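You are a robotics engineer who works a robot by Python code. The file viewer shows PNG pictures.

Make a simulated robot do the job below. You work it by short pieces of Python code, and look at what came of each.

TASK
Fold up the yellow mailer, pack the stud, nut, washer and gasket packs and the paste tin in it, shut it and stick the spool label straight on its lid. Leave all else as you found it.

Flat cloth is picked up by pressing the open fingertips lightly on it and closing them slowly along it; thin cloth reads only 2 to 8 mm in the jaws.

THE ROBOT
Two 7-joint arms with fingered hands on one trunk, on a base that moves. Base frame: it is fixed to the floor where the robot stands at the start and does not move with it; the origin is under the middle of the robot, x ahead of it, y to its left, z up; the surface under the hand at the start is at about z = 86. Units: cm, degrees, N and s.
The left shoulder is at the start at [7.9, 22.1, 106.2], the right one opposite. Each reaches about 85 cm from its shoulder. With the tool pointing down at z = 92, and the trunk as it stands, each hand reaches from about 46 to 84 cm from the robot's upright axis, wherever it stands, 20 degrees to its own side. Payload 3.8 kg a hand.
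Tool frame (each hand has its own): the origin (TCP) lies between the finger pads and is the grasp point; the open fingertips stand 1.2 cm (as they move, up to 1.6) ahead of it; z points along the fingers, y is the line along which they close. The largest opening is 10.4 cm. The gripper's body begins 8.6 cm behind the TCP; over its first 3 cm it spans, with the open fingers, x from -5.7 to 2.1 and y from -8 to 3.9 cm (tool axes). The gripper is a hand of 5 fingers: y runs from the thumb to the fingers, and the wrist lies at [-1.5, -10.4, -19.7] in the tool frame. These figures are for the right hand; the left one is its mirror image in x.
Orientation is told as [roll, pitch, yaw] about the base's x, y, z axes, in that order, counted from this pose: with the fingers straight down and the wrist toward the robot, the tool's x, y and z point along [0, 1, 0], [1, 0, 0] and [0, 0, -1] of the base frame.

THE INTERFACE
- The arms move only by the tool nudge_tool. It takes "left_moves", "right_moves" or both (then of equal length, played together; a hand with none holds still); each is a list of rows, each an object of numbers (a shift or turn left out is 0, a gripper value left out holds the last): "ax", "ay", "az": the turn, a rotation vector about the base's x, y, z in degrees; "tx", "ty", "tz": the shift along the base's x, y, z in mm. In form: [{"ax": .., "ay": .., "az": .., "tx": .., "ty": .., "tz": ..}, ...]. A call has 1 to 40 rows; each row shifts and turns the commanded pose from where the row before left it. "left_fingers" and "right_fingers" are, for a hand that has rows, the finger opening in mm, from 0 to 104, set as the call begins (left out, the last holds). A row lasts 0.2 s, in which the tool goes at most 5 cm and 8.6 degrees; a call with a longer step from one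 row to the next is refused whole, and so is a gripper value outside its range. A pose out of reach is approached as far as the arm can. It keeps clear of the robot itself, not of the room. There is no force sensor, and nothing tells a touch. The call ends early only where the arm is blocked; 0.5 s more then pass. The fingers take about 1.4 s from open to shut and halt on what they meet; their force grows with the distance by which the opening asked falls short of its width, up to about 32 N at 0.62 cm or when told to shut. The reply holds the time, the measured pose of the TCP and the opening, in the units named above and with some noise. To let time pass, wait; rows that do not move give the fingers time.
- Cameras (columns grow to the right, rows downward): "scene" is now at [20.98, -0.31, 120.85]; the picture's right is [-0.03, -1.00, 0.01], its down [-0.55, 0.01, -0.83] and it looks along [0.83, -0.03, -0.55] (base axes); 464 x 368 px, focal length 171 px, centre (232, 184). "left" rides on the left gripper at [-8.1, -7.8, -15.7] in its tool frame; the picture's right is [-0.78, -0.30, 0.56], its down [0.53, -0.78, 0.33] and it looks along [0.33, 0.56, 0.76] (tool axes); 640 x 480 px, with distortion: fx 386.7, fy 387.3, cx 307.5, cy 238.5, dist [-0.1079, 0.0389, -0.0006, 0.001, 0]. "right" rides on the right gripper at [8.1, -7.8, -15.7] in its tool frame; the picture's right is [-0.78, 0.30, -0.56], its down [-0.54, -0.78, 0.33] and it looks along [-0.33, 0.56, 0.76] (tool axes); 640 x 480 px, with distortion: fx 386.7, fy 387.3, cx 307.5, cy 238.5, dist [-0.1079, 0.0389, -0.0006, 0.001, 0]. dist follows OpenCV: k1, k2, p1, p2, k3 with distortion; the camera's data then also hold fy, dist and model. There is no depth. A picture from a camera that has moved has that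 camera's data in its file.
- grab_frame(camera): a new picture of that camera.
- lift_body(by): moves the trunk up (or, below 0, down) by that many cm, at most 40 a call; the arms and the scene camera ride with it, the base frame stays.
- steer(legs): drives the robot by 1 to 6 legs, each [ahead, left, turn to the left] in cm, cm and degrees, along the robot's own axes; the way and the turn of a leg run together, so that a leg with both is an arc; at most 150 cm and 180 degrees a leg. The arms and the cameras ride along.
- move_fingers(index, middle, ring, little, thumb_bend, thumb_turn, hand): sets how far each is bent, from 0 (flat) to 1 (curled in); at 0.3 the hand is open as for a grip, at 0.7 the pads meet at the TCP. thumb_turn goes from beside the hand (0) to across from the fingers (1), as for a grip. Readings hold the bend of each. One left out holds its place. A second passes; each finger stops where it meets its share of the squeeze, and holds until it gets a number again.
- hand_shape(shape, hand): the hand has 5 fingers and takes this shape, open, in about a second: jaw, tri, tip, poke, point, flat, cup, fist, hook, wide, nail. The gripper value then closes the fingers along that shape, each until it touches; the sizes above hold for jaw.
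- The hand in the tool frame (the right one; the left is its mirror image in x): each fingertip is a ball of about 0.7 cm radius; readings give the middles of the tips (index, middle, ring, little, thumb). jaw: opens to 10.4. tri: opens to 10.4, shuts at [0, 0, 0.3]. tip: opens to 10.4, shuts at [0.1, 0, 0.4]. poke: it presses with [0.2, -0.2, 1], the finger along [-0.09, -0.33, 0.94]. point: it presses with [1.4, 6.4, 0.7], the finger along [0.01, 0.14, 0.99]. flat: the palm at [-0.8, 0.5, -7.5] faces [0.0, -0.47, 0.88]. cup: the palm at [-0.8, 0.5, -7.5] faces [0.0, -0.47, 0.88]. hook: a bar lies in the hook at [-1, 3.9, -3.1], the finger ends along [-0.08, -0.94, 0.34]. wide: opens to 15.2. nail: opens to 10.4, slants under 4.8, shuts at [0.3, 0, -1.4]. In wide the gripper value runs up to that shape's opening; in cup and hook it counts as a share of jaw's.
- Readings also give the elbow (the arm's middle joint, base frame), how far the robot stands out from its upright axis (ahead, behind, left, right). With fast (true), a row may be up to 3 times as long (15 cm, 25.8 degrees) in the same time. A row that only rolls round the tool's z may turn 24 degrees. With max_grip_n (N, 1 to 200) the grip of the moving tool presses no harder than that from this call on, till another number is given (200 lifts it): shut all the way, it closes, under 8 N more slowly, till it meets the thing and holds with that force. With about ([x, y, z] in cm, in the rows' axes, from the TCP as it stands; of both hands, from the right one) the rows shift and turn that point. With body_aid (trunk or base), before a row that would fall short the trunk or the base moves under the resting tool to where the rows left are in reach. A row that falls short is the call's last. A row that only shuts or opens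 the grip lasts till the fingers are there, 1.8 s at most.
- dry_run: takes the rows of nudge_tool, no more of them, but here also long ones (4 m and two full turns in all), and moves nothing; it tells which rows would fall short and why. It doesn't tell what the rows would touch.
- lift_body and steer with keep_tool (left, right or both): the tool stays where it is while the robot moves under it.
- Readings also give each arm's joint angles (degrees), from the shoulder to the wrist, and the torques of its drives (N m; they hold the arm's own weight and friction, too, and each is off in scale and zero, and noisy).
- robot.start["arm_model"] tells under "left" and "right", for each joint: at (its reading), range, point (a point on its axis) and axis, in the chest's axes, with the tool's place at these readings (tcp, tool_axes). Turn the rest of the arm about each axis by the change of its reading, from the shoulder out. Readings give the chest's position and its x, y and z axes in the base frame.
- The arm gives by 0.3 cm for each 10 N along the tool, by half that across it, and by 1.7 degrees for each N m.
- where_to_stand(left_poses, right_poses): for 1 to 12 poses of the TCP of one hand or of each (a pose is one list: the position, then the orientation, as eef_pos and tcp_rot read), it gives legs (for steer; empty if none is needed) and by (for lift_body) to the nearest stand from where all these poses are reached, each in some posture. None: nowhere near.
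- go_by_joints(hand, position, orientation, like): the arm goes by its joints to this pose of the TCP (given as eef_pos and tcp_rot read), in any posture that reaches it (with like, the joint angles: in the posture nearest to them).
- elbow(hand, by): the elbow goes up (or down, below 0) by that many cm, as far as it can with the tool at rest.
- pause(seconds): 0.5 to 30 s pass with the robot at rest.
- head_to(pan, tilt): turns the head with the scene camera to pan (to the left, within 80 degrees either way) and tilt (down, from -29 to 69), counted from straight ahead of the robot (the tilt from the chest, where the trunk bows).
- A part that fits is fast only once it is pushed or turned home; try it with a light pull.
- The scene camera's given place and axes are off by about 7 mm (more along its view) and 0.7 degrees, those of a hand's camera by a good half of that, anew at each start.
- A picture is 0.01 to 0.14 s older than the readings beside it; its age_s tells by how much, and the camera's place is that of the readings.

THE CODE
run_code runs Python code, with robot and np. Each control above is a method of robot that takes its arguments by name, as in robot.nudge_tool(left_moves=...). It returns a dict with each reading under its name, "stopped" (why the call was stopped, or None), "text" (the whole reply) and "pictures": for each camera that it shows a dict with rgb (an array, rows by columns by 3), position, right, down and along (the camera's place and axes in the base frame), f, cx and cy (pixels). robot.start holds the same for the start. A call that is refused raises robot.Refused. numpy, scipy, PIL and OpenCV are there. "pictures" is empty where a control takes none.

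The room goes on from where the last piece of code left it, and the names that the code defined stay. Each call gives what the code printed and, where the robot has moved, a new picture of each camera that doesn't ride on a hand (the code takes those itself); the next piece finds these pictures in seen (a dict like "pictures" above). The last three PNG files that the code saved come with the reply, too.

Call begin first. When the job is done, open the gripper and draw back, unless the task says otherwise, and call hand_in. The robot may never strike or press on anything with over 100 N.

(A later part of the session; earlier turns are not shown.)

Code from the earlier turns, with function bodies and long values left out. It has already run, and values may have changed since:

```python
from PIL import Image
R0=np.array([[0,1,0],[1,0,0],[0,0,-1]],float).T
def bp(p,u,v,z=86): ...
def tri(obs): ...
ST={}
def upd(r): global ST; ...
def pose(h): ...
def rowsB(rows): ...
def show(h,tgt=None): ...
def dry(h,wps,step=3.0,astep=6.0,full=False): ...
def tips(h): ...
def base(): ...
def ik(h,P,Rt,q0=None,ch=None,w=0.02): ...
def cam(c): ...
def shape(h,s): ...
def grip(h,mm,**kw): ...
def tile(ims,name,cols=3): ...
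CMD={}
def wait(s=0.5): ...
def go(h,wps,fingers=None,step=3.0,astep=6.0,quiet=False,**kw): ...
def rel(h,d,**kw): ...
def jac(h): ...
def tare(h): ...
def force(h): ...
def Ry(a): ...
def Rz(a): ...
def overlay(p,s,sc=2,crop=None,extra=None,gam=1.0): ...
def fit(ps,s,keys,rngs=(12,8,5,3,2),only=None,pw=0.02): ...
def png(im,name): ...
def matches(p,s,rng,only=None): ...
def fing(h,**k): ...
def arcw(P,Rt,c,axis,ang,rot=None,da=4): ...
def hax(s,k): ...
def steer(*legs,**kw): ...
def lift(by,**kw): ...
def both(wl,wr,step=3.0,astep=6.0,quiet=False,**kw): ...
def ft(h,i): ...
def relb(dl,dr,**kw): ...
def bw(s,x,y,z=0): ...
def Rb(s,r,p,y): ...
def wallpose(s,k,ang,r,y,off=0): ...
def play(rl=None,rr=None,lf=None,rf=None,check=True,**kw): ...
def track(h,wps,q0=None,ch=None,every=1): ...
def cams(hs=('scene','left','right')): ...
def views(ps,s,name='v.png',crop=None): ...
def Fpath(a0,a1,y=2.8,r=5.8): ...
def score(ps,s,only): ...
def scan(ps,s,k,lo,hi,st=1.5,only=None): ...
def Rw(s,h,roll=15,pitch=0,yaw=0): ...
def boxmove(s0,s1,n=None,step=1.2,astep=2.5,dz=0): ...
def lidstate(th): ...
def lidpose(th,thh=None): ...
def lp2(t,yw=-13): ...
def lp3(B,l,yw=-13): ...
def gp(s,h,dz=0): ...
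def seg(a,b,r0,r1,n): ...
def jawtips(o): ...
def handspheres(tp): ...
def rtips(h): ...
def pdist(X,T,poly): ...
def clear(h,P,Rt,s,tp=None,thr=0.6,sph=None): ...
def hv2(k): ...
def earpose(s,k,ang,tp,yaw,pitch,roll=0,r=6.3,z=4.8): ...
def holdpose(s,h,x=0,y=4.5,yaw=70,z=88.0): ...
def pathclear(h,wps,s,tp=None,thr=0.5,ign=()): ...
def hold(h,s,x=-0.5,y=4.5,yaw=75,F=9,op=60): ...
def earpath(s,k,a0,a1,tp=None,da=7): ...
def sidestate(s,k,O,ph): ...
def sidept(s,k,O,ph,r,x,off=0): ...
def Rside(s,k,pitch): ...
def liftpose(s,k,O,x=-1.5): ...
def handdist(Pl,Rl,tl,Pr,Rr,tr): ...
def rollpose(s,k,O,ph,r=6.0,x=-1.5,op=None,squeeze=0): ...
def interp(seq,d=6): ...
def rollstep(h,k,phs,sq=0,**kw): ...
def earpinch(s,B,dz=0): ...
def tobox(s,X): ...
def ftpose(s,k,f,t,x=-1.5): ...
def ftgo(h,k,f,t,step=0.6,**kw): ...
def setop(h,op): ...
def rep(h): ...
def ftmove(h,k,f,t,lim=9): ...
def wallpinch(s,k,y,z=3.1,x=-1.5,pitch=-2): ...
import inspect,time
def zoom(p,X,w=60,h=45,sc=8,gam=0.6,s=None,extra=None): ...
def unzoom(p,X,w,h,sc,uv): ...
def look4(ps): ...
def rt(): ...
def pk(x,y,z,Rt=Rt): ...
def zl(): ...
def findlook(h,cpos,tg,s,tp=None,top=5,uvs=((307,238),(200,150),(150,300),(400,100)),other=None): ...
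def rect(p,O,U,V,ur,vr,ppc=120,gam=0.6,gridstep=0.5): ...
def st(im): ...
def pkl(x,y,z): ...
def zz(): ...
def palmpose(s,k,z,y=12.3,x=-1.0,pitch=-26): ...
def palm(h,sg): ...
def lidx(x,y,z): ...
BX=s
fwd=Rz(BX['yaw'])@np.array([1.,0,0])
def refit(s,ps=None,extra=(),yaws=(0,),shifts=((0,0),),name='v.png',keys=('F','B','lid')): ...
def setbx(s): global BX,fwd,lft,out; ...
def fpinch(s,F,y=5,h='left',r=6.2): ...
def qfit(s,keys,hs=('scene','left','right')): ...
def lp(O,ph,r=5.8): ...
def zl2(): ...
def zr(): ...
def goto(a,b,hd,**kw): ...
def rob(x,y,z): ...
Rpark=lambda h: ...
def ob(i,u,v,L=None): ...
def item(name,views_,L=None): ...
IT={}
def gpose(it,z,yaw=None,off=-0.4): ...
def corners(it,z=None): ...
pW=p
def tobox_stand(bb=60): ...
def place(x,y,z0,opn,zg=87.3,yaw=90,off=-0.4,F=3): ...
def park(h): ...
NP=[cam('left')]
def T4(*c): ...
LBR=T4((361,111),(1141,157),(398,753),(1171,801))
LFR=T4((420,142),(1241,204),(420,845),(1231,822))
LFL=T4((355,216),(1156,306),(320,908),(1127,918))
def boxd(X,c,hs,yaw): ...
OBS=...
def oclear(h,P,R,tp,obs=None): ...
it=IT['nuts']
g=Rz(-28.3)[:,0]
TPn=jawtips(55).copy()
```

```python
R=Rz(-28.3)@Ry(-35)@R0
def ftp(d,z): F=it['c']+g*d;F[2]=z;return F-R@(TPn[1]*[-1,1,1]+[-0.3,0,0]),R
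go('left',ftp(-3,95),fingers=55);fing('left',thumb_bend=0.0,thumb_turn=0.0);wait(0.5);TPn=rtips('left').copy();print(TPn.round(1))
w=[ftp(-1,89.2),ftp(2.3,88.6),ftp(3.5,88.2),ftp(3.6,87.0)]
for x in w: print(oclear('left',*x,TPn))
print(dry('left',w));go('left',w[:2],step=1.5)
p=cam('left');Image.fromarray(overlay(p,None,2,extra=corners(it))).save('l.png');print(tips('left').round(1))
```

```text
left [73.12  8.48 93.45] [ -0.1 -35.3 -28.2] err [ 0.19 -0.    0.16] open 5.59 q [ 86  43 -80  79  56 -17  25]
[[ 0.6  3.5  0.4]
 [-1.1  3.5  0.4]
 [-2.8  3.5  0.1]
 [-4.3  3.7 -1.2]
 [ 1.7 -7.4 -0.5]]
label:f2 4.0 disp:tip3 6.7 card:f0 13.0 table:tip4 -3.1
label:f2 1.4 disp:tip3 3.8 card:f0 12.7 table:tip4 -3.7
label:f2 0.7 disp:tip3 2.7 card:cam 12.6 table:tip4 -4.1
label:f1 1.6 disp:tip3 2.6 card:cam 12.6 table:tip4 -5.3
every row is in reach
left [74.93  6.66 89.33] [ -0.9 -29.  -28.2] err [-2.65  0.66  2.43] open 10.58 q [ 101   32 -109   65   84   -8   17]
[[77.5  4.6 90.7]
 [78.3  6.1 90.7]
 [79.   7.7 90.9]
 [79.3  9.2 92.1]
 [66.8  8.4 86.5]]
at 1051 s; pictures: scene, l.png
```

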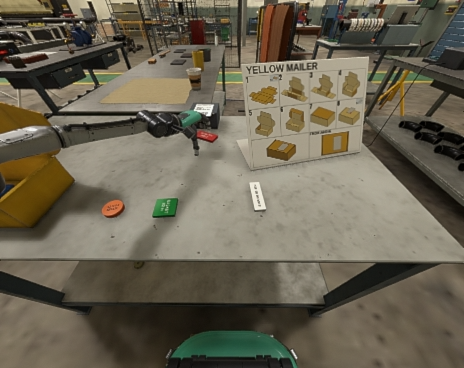

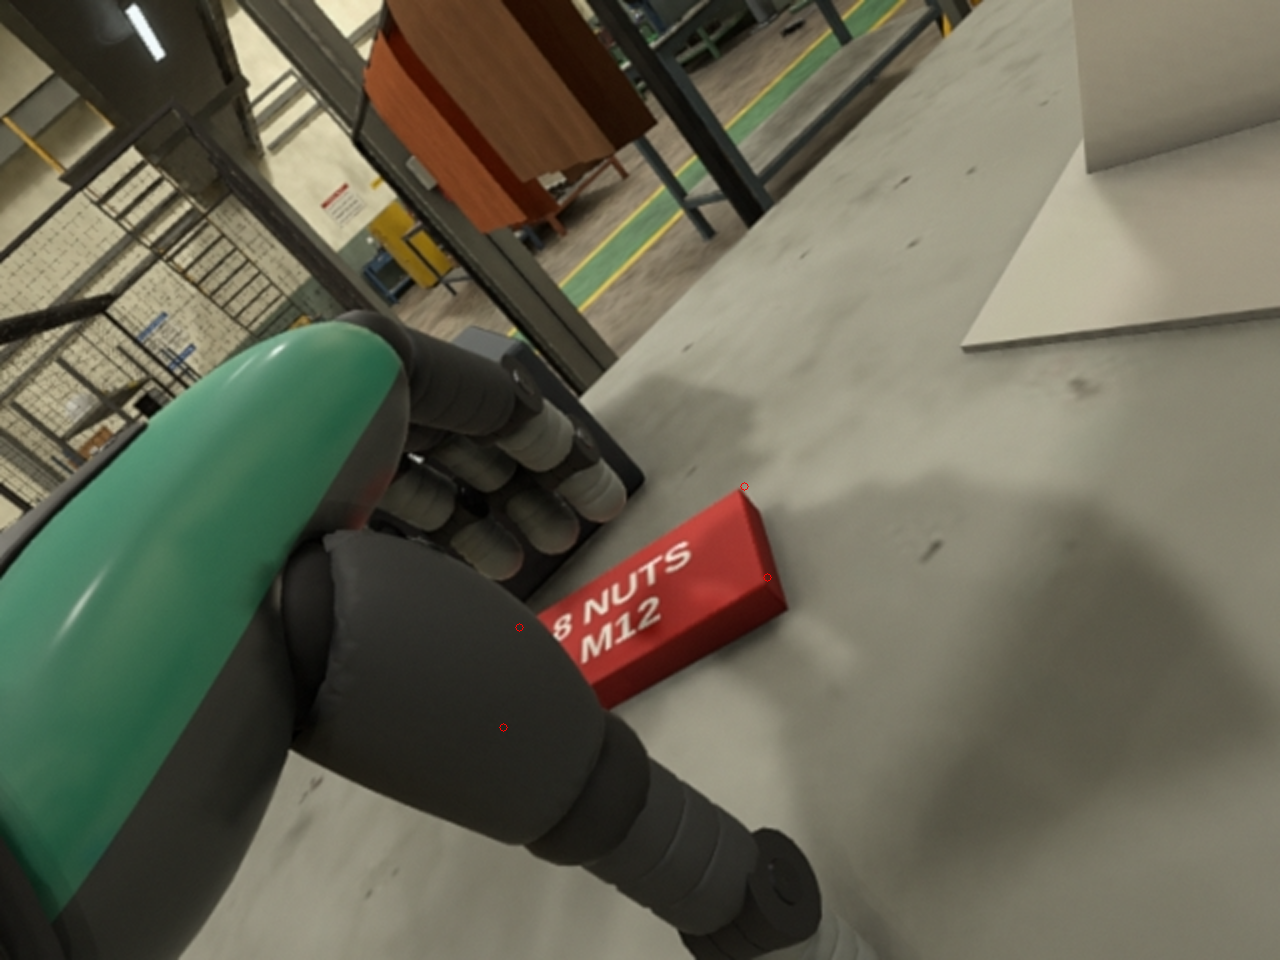

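```python
T1=np.array(ST['left_joint torques']);J1=jac('left')[:3].copy();print(ST['left_bend'],ST['text'][:300])
go('left',ftp(-2.5,96),step=2.5);wait(0.5)
d=T1-np.array(ST['left_joint torques']);w_=np.array([1,1,1,1,3,3,3.]);print('force was about',(-np.linalg.lstsq(J1.T*w_[:,None],d*w_,rcond=None)[0]).round())
print(rtips('left').round(1),ST['left_bend'])
```

```text
[0.49, 0.49, 0.49, 0.49, 0.0, 0.84] t: 1050.6
left_eef_pos: [71.37, -23.77, 89.33]
left_tcp_rot: [-0.9, -29.0, -51.7]
left_opening: 10.58
left_shape: fingers
left_bend: [0.49, 0.49, 0.49, 0.49, 0.0, 0.84]
left_fingertips: [[-0.56, 3.51, 0.4], [1.09, 3.5, 0.38], [2.81, 3.51, 0.08], [4.27, 3.68, -1.18], [-2.3, -8.41, -1.34]]
left_joint 
left [73.47  8.25 94.47] [ -0.2 -34.8 -28.2] err [ 0.12 -0.02  0.17] open 10.45 q [ 89  43 -83  79  59 -17  24]
force was about [-19.  17.  36.]
[[ 0.6  3.5  0.4]
 [-1.1  3.5  0.4]
 [-2.8  3.5  0.1]
 [-4.3  3.7 -1.2]
 [ 4.  -7.7 -1.3]] [0.49, 0.49, 0.49, 0.49, 0.06, 0.7]
at 1053 s; pictures: scene
```

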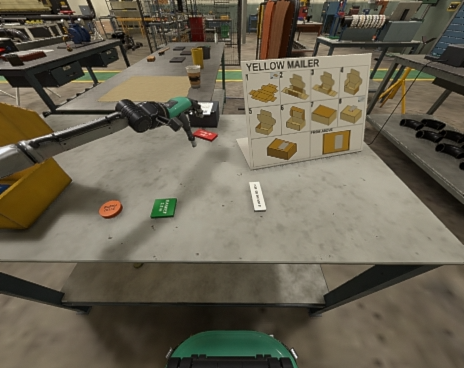

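```python
upd(robot.nudge_tool(left_moves=[{}],max_grip_n=30))
fing('left',index=.49,middle=.49,ring=.49,little=.49,thumb_bend=0.0,thumb_turn=0.0);wait(1.0);TPn=rtips('left').copy();print(TPn.round(1),ST['left_bend'])
w=[ftp(-1,89.2),ftp(2.3,88.6),ftp(3.5,88.2),ftp(3.6,87.0)]
for x in w: print(oclear('left',*x,TPn))
def omin(h,P,R,tp,obs=None):
    C,r,nm=handspheres(tp);X=P+(C*([-1,1,1] if h=='left' else 1))@R.T
    return {k:(boxd(X,*b)-r).min() for k,b in (obs or OBS).items()}
```

```text
[[ 0.6  3.5  0.4]
 [-1.1  3.5  0.4]
 [-2.8  3.5  0.1]
 [-4.3  3.7 -1.2]
 [10.7 -4.5 -8.9]] [0.49, 0.49, 0.49, 0.48, 0.03, 0.0]
label:f2 4.0 disp:tip3 6.7 card:tip4 10.9 table:tip0 2.4
label:f2 1.4 disp:tip3 3.7 card:tip4 8.7 table:tip0 1.8
label:f2 0.7 disp:tip3 2.7 card:tip4 7.9 table:tip0 1.4
label:f1 1.6 disp:tip3 2.6 card:tip4 7.8 table:tip0 0.2
at 1056 s; pictures: scene
```

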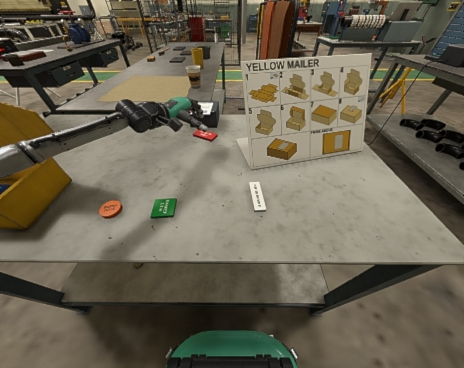

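```python
w=[ftp(-1,89.2),ftp(2.3,88.5),ftp(3.3,88.15)]
assert all(min(omin('left',*x,TPn).values())>0.5 for x in w)
go('left',w[:2],step=1.5,quiet=True);print(tips('left').round(1)[:4])
go('left',w[2],quiet=True);tare('left')
for z in(87.7,87.3,87.05):
    go('left',ftp(3.55,z),quiet=True);f=force('left');print(tips('left').round(2)[:3].tolist(),f.round(1))
    assert np.linalg.norm(f)<6
ims=[overlay(cam('left'),None,1.2)]
P,R=CMD['left']
for i in range(1,4):
    tare('left');go('left',(P-g*3.2*i,R),step=0.8,quiet=True);f=force('left');print(tips('left').round(2)[:2].tolist(),f.round(1));assert np.linalg.norm(f)<8
ims.append(overlay(cam('left'),None,1.2))
rel('left',g*0.8,quiet=True);rel('left',[0,0,9],quiet=True);shape('left','jaw')
tile(ims,'v.png',2)
```

```text
[[80.2  4.  88.6]
 [80.9  5.5 88.7]
 [81.6  7.1 88.9]
 [81.8  8.6 90.1]]
[[81.37, 3.36, 87.79], [82.13, 4.82, 87.79], [82.81, 6.41, 88.04]] [ 2.6 -1.4 -0.9]
[[81.47, 3.34, 87.49], [82.24, 4.8, 87.5], [82.91, 6.39, 87.74]] [-1.   0.4  0.4]
[[81.46, 3.5, 87.21], [82.22, 4.96, 87.22], [82.89, 6.55, 87.46]] [ 3.3 -1.4 -0.9]
[[78.52, 4.92, 87.07], [79.28, 6.38, 87.07]] [21.5 -3.6 -8.5]
Traceback (most recent call last):
  File "code175", line 11, in <module>
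    tare('left');go('left',(P-g*3.2*i,R),step=0.8,quiet=True);f=force('left');print(tips('left').round(2)[:2].tolist(),f.round(1));assert np.linalg.norm(f)<8
                                                                                                                                          ^^^^^^^^^^^^^^^^^^^
AssertionError
at 1063 s; pictures: scene
```

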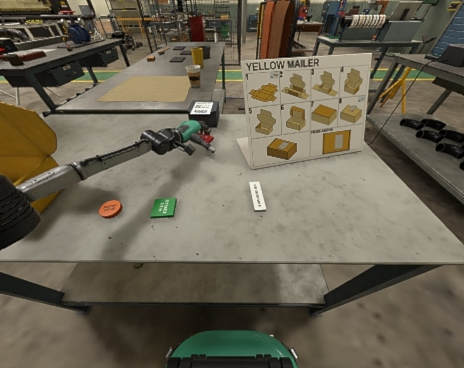

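```python
ims.append(overlay(cam('left'),None,1.2));show('left',CMD['left'][0])
for i in range(2,4):
    go('left',(P-g*3.2*i,R),step=0.8,quiet=True);e=pose('left')[0]-CMD['left'][0];print(e.round(2));assert np.linalg.norm(e)<0.7
ims.append(overlay(cam('left'),None,1.2))
rel('left',g*0.8,quiet=True);rel('left',[0,0,9],quiet=True);shape('left','jaw');wait(0.5)
pN=cam('left');ims.append(overlay(pN,None,1.2))
tile(ims,'v.png',2)
```

```text
left [76.04  6.88 85.39] [ -0.2 -34.8 -28.2] err [ 0.18 -0.04  0.04] open 14.38 q [ 82  33 -84  63  65  -8  14]
[0.16 0.15 0.27]
[ 0.16 -0.03  0.11]
at 1068 s; pictures: scene, v.png
```

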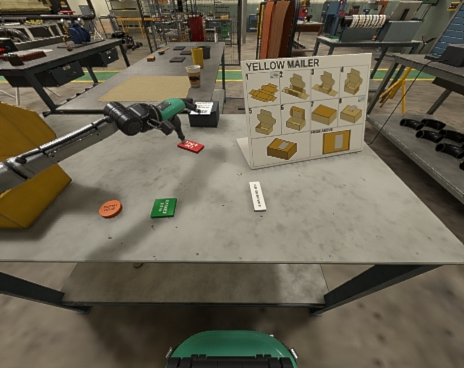

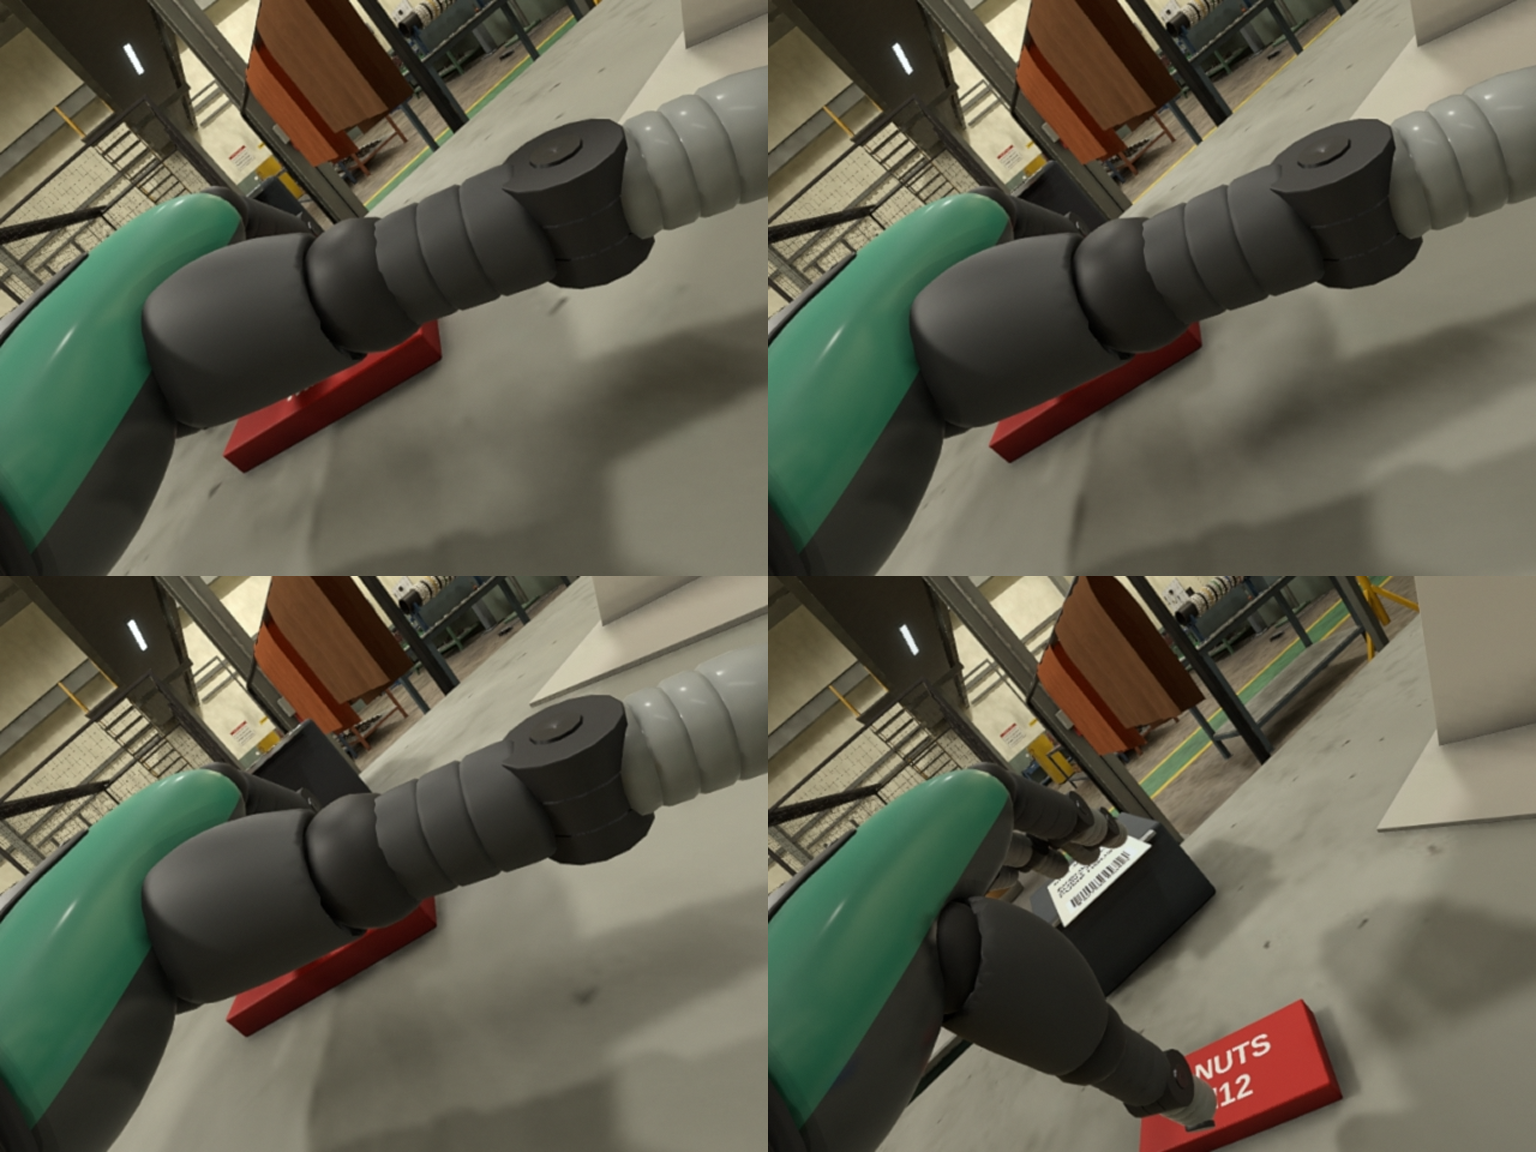

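```python
L_=[None,None,None,pN];br=bp(*ob(3,1302,999,L_),87.14);fr=bp(*ob(3,1333,1077,L_),87.14);bl=bp(*ob(3,1215,1038,L_),87.14)
u=(br-bl)/np.linalg.norm(br-bl);it=dict(IT['nuts']);it['yaw']=np.degrees(np.arctan2(u[1],u[0]));it['c']=(br+fr)/2-u*it['L']/2;print(it,br,fr)
def gposeL(it,z,off=0.4):
    R=Rz(it['yaw']+90)@R0;c=it['c'].copy();c[2]=z;return c-R[:,0]*off,R
w=[gposeL(it,93)];print(dry('left',w),oclear('left',*w[0],jawtips(64)),oclear('left',*gposeL(it,87.35),jawtips(64)));go('left',w,fingers=64)
p=cam('left');Image.fromarray(overlay(p,None,2,extra=corners(it))).save('l.png')
```

```text
{'c': array([70.74180931, 10.75555857, 87.14      ]), 'L': np.float64(9.168070679061087), 'W': np.float64(4.365936534264386), 'yaw': np.float64(-121.10841418122936), 'h': np.float64(1.1151201775496844)} [70.32224265  5.90390109 87.14      ] [66.4246091   7.75759442 87.14      ]
every row is in reach label:f2 5.9 disp:f2 9.4 card:f0 13.8 table:tip0 5.9 label:f2 5.9 disp:f2 9.0 card:f0 13.8 table:tip0 0.3
left [70.63 10.33 93.25] [  0.1   0.  -31.1] err [ 0.09 -0.08  0.25] open 6.39 q [ 95  28 -74  58  81 -62  -4]
at 1070 s; pictures: scene, l.png
```

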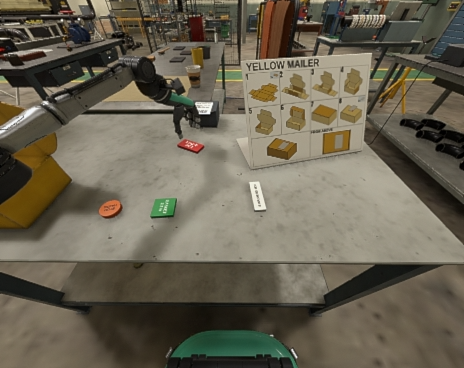

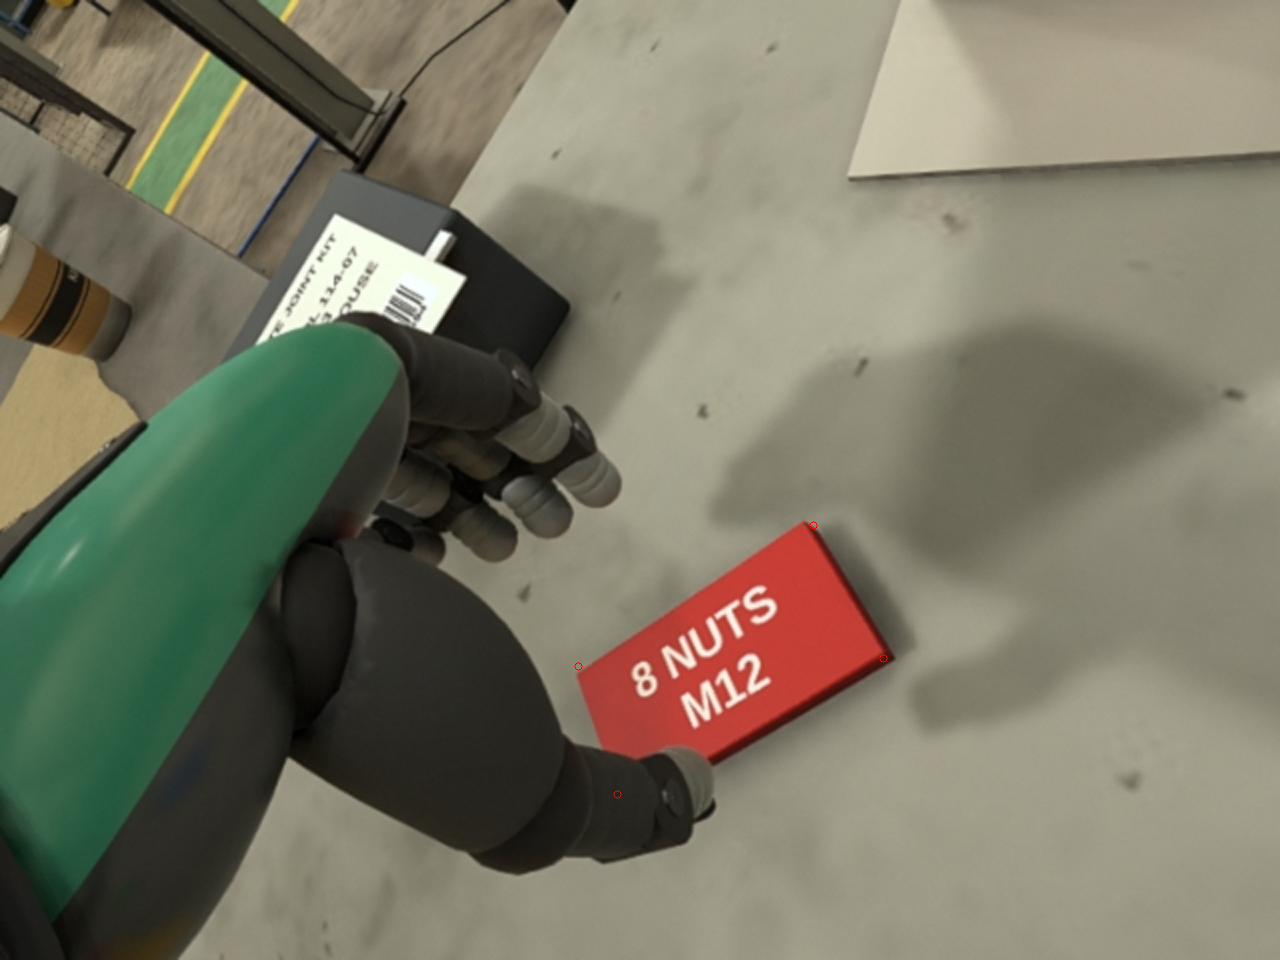

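```python
it['yaw']+=2
go('left',gposeL(it,88.0),quiet=True)
for i in range(5):
    z=tips('left')[[0,1,4],2].min()
    if z<86.93: break
    rel('left',[0,0,-min(0.4,z-86.86)],quiet=True)
print(tips('left')[:,2].round(2),CMD['left'][0]);ZG=pose('left')[0][2]
grip('left',0,max_grip_n=16);wait(0.8);show('left');print(rtips('left').round(2))
rel('left',[0,0,2],step=0.8,quiet=True);rel('left',[-3,0,4],quiet=True);show('left')
p=cam('left');Image.fromarray(overlay(p,None,1.5)).save('l.png')
```

```text
[86.74 86.78 87.21 88.4  86.92] [70.54722384 10.40607825 87.2889328 ]
left [70.67 10.52 87.19] [  0.2   0.1 -29.4]  open 3.96 q [ 90  29 -77  58  79 -55  -2]
[[ 0.62  2.68  0.44]
 [-1.16  2.74  0.38]
 [-2.67  2.59  0.02]
 [-4.27  2.36 -1.14]
 [ 0.09 -2.89  0.4 ]]
left [67.63 10.29 93.24] [  0.3   0.  -29.4]  open 3.83 q [ 94  35 -75  71  78 -62   5]
at 1077 s; pictures: scene, l.png
```

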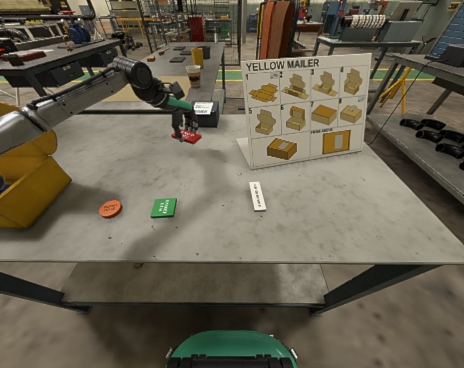

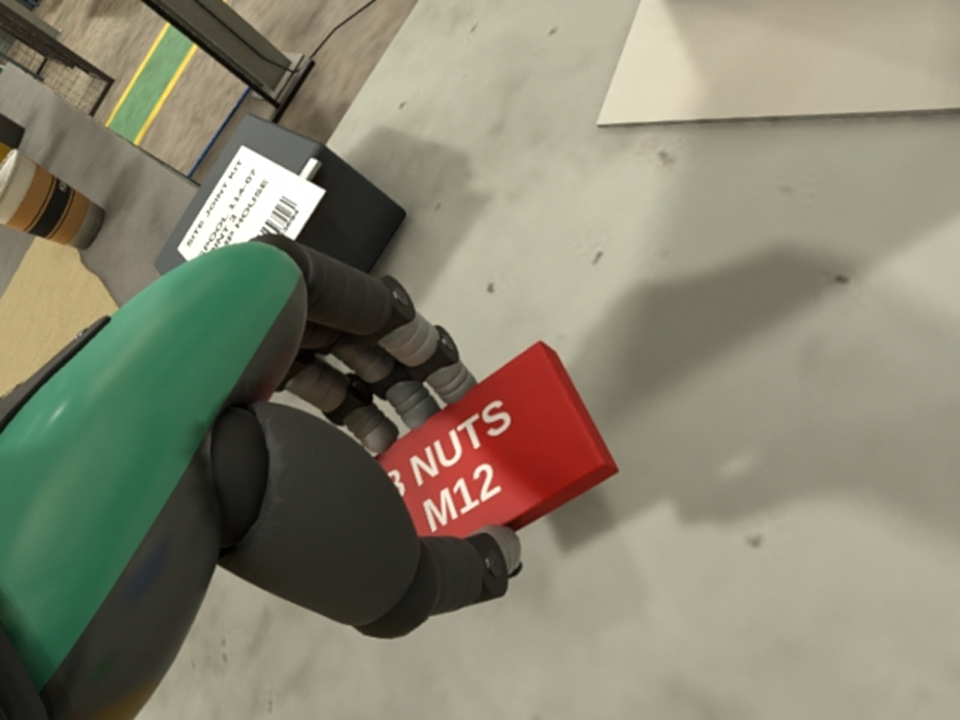

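```python
p0,_=base();w=[(np.array([55,10,101.]),Rz(-50)@R0),(np.array([40,p0[1]+8,102.5]),Rz(-80)@R0)];print(dry('left',w));go('left',w,step=2.5,astep=4)
goto(-3,48,0);ps=cams(('scene','left'));s=fit(ps,BX,['a','b','yaw','F','B','lid'],rngs=(6,4,3,2));setbx(s)
def place(h,x,y,z0,opn,zg=87.3,off=0.4,F=3):
    sg=1 if h=='left' else -1
    R=Rb(BX,0,0,-90*sg);P=bw(BX,x,y,0)-R[:,0]*off*sg;P[2]=zg-86.02+BX['z']+z0
    w=[(np.r_[P[:2],101.5],R),(P+[0,0,0.7],R)]
    c=clear(h,P,R,BX,jawtips(opn),0.4);ok=pathclear(h,w,BX,jawtips(opn),0.4,('floor',));print('clear:',c,ok)
    assert ok and all(k.split(':')[0] in('','floor','table') for k in c.split(' | '))
    go(h,w,quiet=True,step=2);tare(h)
    for i in range(9):
        rel(h,[0,0,-0.13],quiet=True);f=force(h)
        if f[2]>F: break
    print('down',i,round(pose(h)[0][2]-P[2],2),f.round(1))
    setop(h,opn);wait(0.5);print('open',ST[h+'_opening']);rel(h,[0,0,2.5],step=1.3,quiet=True);p=cam(h);go(h,(np.r_[P[:2]-fwd[:2]*2,102],R),quiet=True)
    tile([overlay(p,None,1.2),overlay(cam(h),None,1.2)],'v.png',2)
place('left',0.8,-3.6,0.125,53,zg=87.2,F=4)
```

```text
every row is in reach
left [ 39.94   3.93 102.62] [ -0.2   0.2 -80. ] err [-0.06  0.03  0.12] open 3.87 q [ 97  56 -64 119 109 -75 -15]
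base (array([-2.8, 45.8]), -0.3999999999999986)
fit {'a': 45.07, 'b': 57.01, 'yaw': 0.58, 'F': 88.64, 'B': 89.67, 'lid': 0.99} n 676 med 0.43
clear: floor:tip0 0.1,tip1 0.1,tip4 0.2 | table:tip0 0.4,tip1 0.4 True
down 5 0.14 [0.  0.4 4.2]
open 5.52
at 1095 s; pictures: scene, v.png
```

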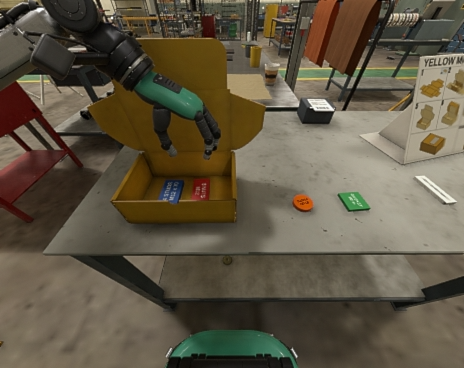

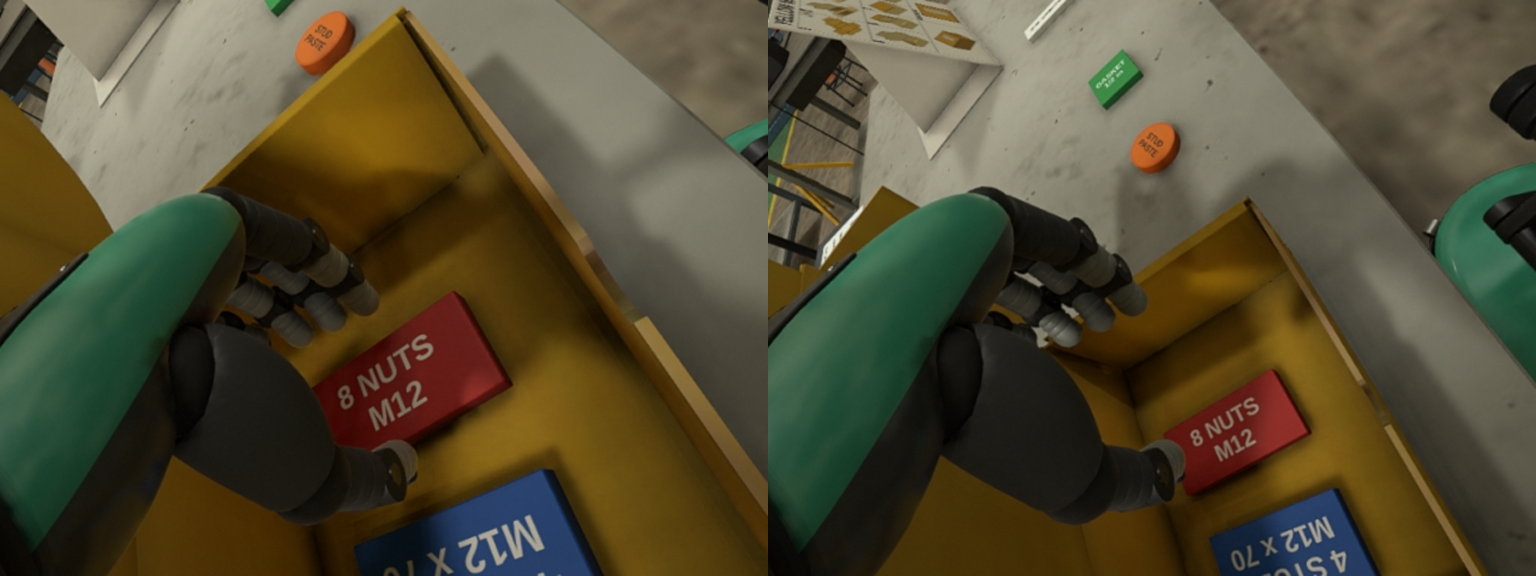

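```python
park('left')
o2=lambda p,u,v,sc=2:(p,(u+.5)/sc-.5,(v+.5)/sc-.5)
A=tri([o2(pW,211,699),ob(2,167,1007),ob(3,982,878)]);B_=tri([o2(pW,131,815),ob(2,173,1060),ob(3,986,920)]);C_=tri([o2(pW,529,886),ob(2,320,984),ob(3,1108,876)]);print(A,B_,C_)
z=np.mean([A[0][2],B_[0][2],C_[0][2]]);A,B_,C_=[bp(*o2(pW,*uv),z) for uv in((211,699),(131,815),(529,886))]
it=IT['wash']=dict(c=(B_+C_)/2,L=np.linalg.norm(C_-A),W=np.linalg.norm(B_-A),yaw=np.degrees(np.arctan2(*(C_-A)[[1,0]])),h=z-86.02);print(it)
goto(-3,6,0)
w=[(np.array([38,-16,100.]),Rz(75)@R0),gpose(it,93)];print(dry('right',w),[oclear('right',*x,jawtips(50)) for x in w]);go('right',w,fingers=50)
p=cam('right');Image.fromarray(overlay(p,None,2,extra=corners(it))).save('r.png')
```

```text
left [ 22.57  81.93 102.01] [ -0.1  -0.3 -45.5] err [0.12 0.3  0.01] open 5.37 q [103 135 -67 138 131 -78 -39]
(array([ 41.77408192, -10.42907252,  87.24307139]), [0.11879242009786367, 0.09720629540878463, 0.029017088592839205]) (array([ 42.0241188 , -13.29457742,  87.13715737]), [0.0832554235581181, 0.10712363625101737, 0.07476038328751929]) (array([51.3615417 , -9.8174748 , 87.73506922]), [0.1568084010407205, 0.1170372106118655, 0.06533342954450799])
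{'c': array([ 46.80301939, -11.4100595 ,  87.37176599]), 'L': np.float64(9.78837090888128), 'W': np.float64(2.911660936209311), 'yaw': np.float64(4.322942656690602), 'h': np.float64(1.3517659936616724)}
base (array([-3.1,  5.8]), -0.1999999999999993)
every row is in reach ['label:tip3 43.2 disp:tip3 45.7 card:f3 12.0 table:tip0 12.9', 'label:f3 33.4 disp:f3 36.1 card:palm 3.7 table:tip0 5.9']
right [ 46.52 -11.17  92.94] [ 0.1  0.1 94.3] err [ 0.12  0.27 -0.06] open 4.93 q [ 83  56 -64  98 112 -81 -54]
at 1106 s; pictures: scene, r.png
```

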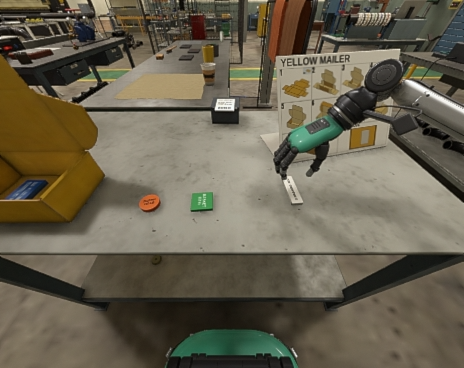

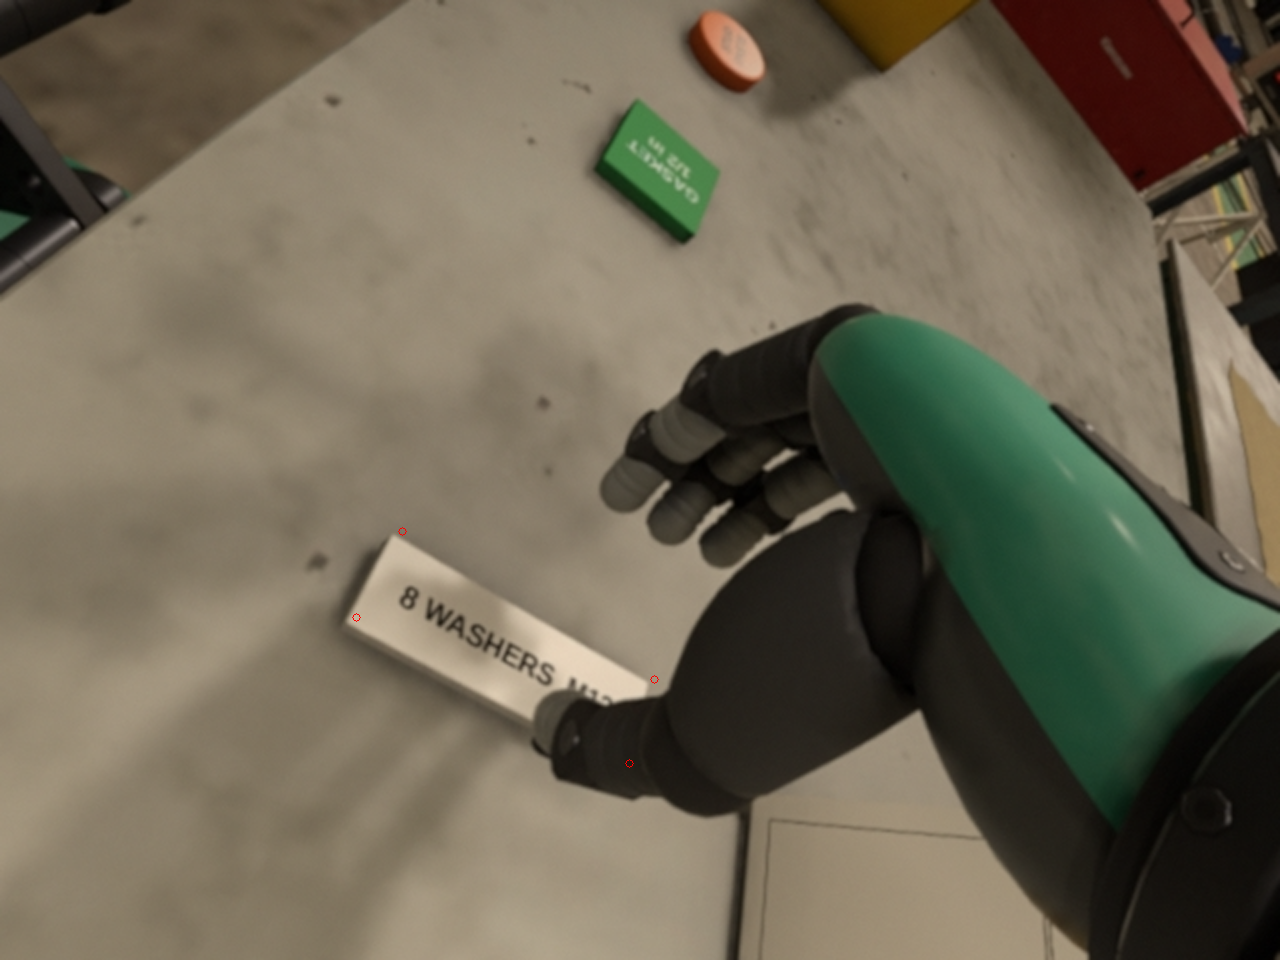

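```python
it['c']=it['c']+[-0.25,-0.25,0]
def pick(h,it,zt=86.86,N=14,gp_=None):
    gp_=gp_ or (gpose if h=='right' else gposeL)
    go(h,gp_(it,88.0),quiet=True)
    for i in range(5):
        z=tips(h)[[0,1,4],2].min()
        if z<zt+0.06: break
        rel(h,[0,0,-min(0.4,z-zt)],quiet=True)
    print(tips(h)[:,2].round(2),CMD[h][0].round(2));zg=pose(h)[0][2]
    grip(h,0,max_grip_n=N);wait(0.8);show(h)
    rel(h,[0,0,2],step=0.8,quiet=True);rel(h,[-2,0,4],quiet=True);show(h)
    Image.fromarray(overlay(cam(h),None,1.5)).save('r.png');return zg
ZG=pick('right',it)
```

```text
[86.76 86.81 87.23 88.34 86.81] [ 46.15 -11.69  87.2 ]
right [ 46.08 -11.48  87.23] [ 0.   0.1 94.2]  open 2.5 q [ 77  57 -65  98 109 -76 -59]
right [ 43.93 -11.27  93.2 ] [-0.1  0.1 94.3]  open 2.34 q [ 81  60 -62 104 112 -80 -53]
at 1112 s; pictures: scene, r.png
```

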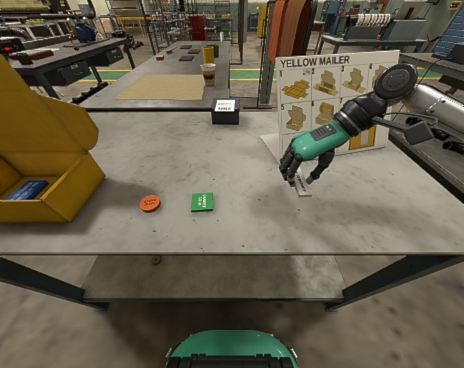

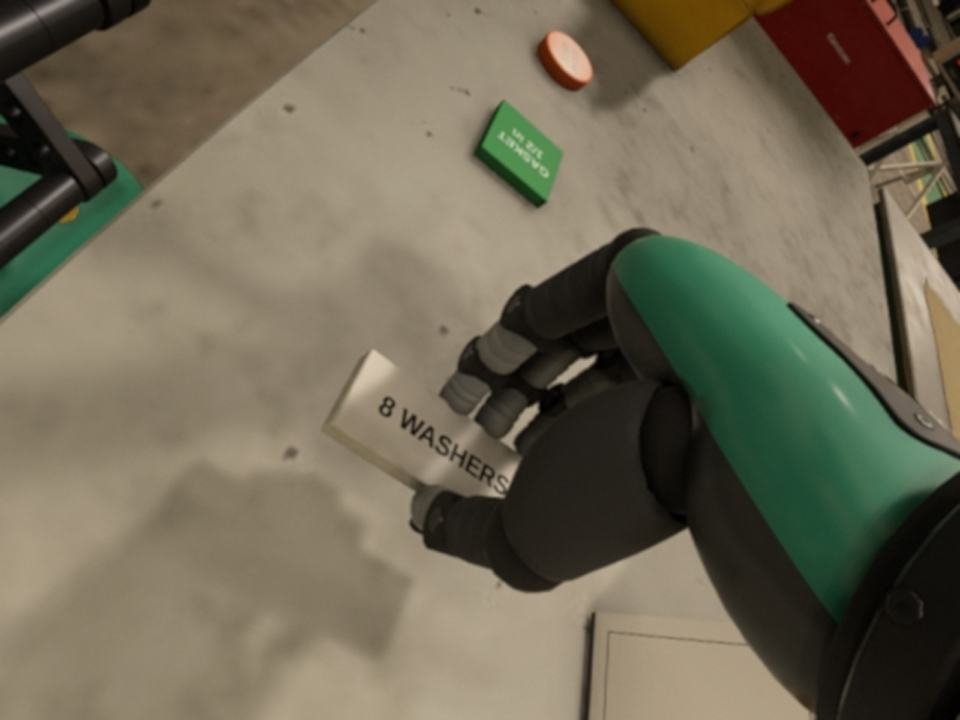

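```python
rel('right',[0,0,-4.5],quiet=True,step=1.5)
ims=[]
for i in range(2):
    p=cam('right');ims.append(overlay(p,None,4,(190,190,370,370),gam=0.8));print(ST['right_opening'],rtips('right')[:,1].round(2));wait(2)
tile(ims,'v.png',2)
```

```text
2.24 [ 1.9   1.91  1.58  1.48 -2.06]
2.23 [ 1.9   1.91  1.43  1.48 -2.06]
at 1118 s; pictures: scene, v.png
```

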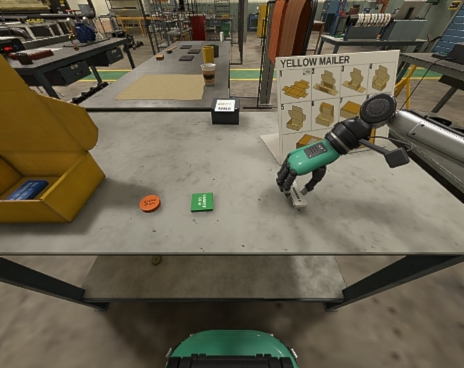

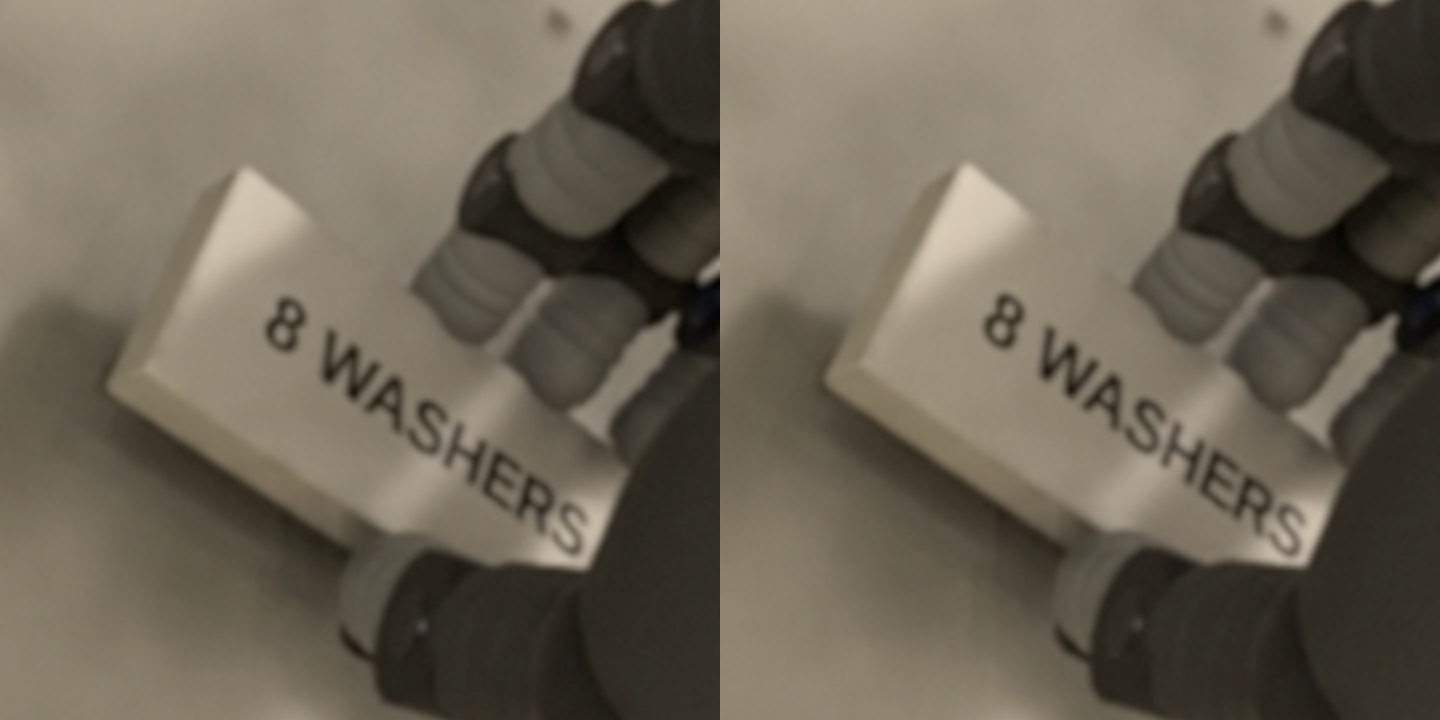

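```python
def carry(bb=54):
    p0,_=base();go('right',(np.array([42,p0[1]-20,91.5]),Rz(88)@R0),quiet=True,step=2,astep=4)
    goto(-3,bb,0);print(ST['right_opening'])
    go('right',[(np.r_[CMD['right'][0][:2],99.5],None),(np.array([42,47,100.5]),Rz(90)@R0)],quiet=True,step=2)
    ps=cams(('scene','right'));s=fit(ps,BX,['a','b','yaw','F','B','lid'],rngs=(6,4,3,2));setbx(s);print(ST['right_opening']);return ps
ps=carry(52)
place('right',0.8,-3.5,0.125+1.12,39,zg=ZG,F=3)
```

```text
base (array([-2.7, 52.8]), 0.8999999999999986)
2.26
fit {'a': 45.03, 'b': 56.97, 'yaw': 0.45, 'F': 90.8, 'B': 86.32, 'lid': 8.34} n 717 med 0.3
2.33
clear:  True
down 3 0.6 [-2.2  0.6  3.2]
open 4.03
at 1135 s; pictures: scene, v.png
```

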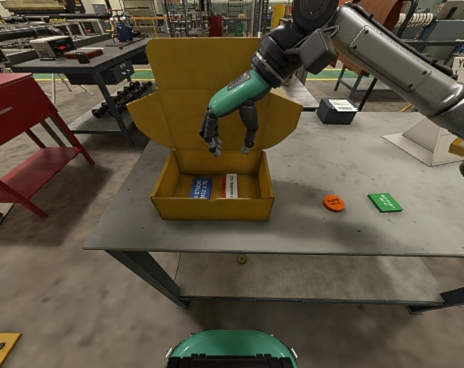

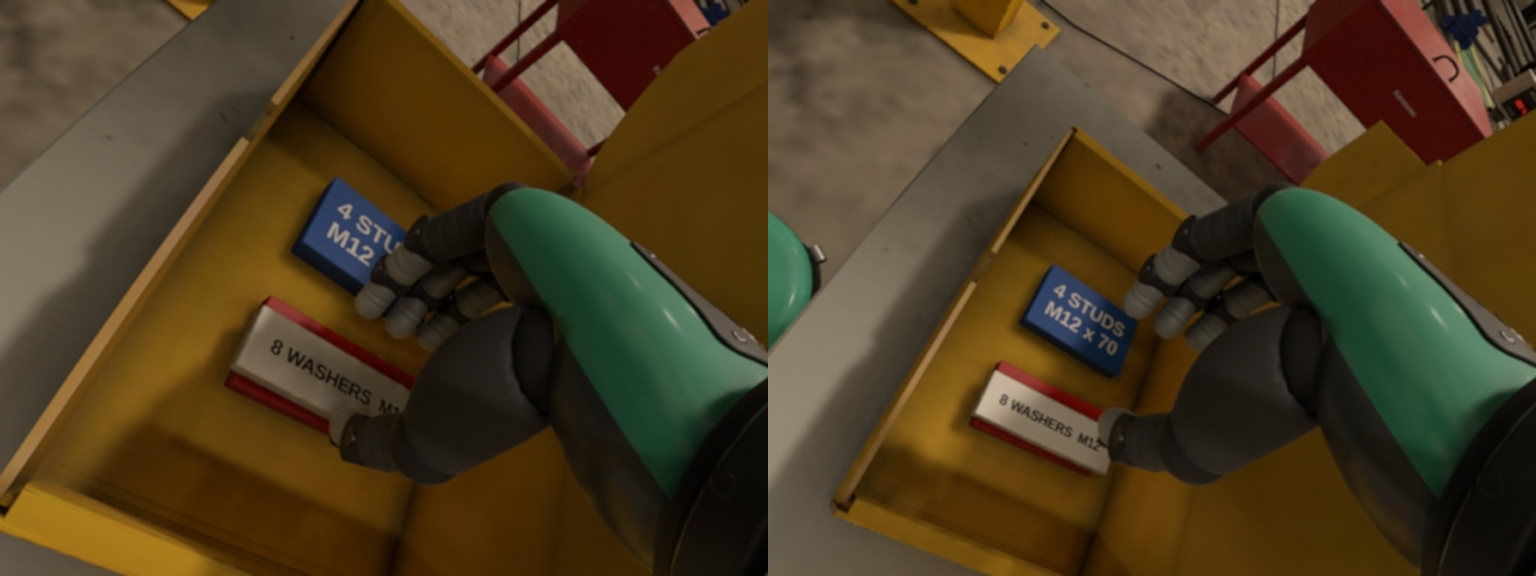

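```python
go('right',(np.array([40,36,102.]),Rz(90)@R0),quiet=True)
goto(-3,32,0);it=IT['gasket']
w=[gpose(it,93,off=-0.5)];print(dry('right',w));go('right',w,fingers=74)
p=cam('right');Image.fromarray(overlay(p,None,2,extra=corners(it)+[IT['tin']['c']])).save('r.png')
```

```text
base (array([-3.4, 31.8]), -0.10000000000000142)
every row is in reach
right [42.58 12.84 92.79] [ 0.2 -0.2 95.9] err [ 0.22 -0.14 -0.21] open 7.34 q [ 76  61 -56 104 112 -83 -56]
at 1142 s; pictures: scene, r.png
```

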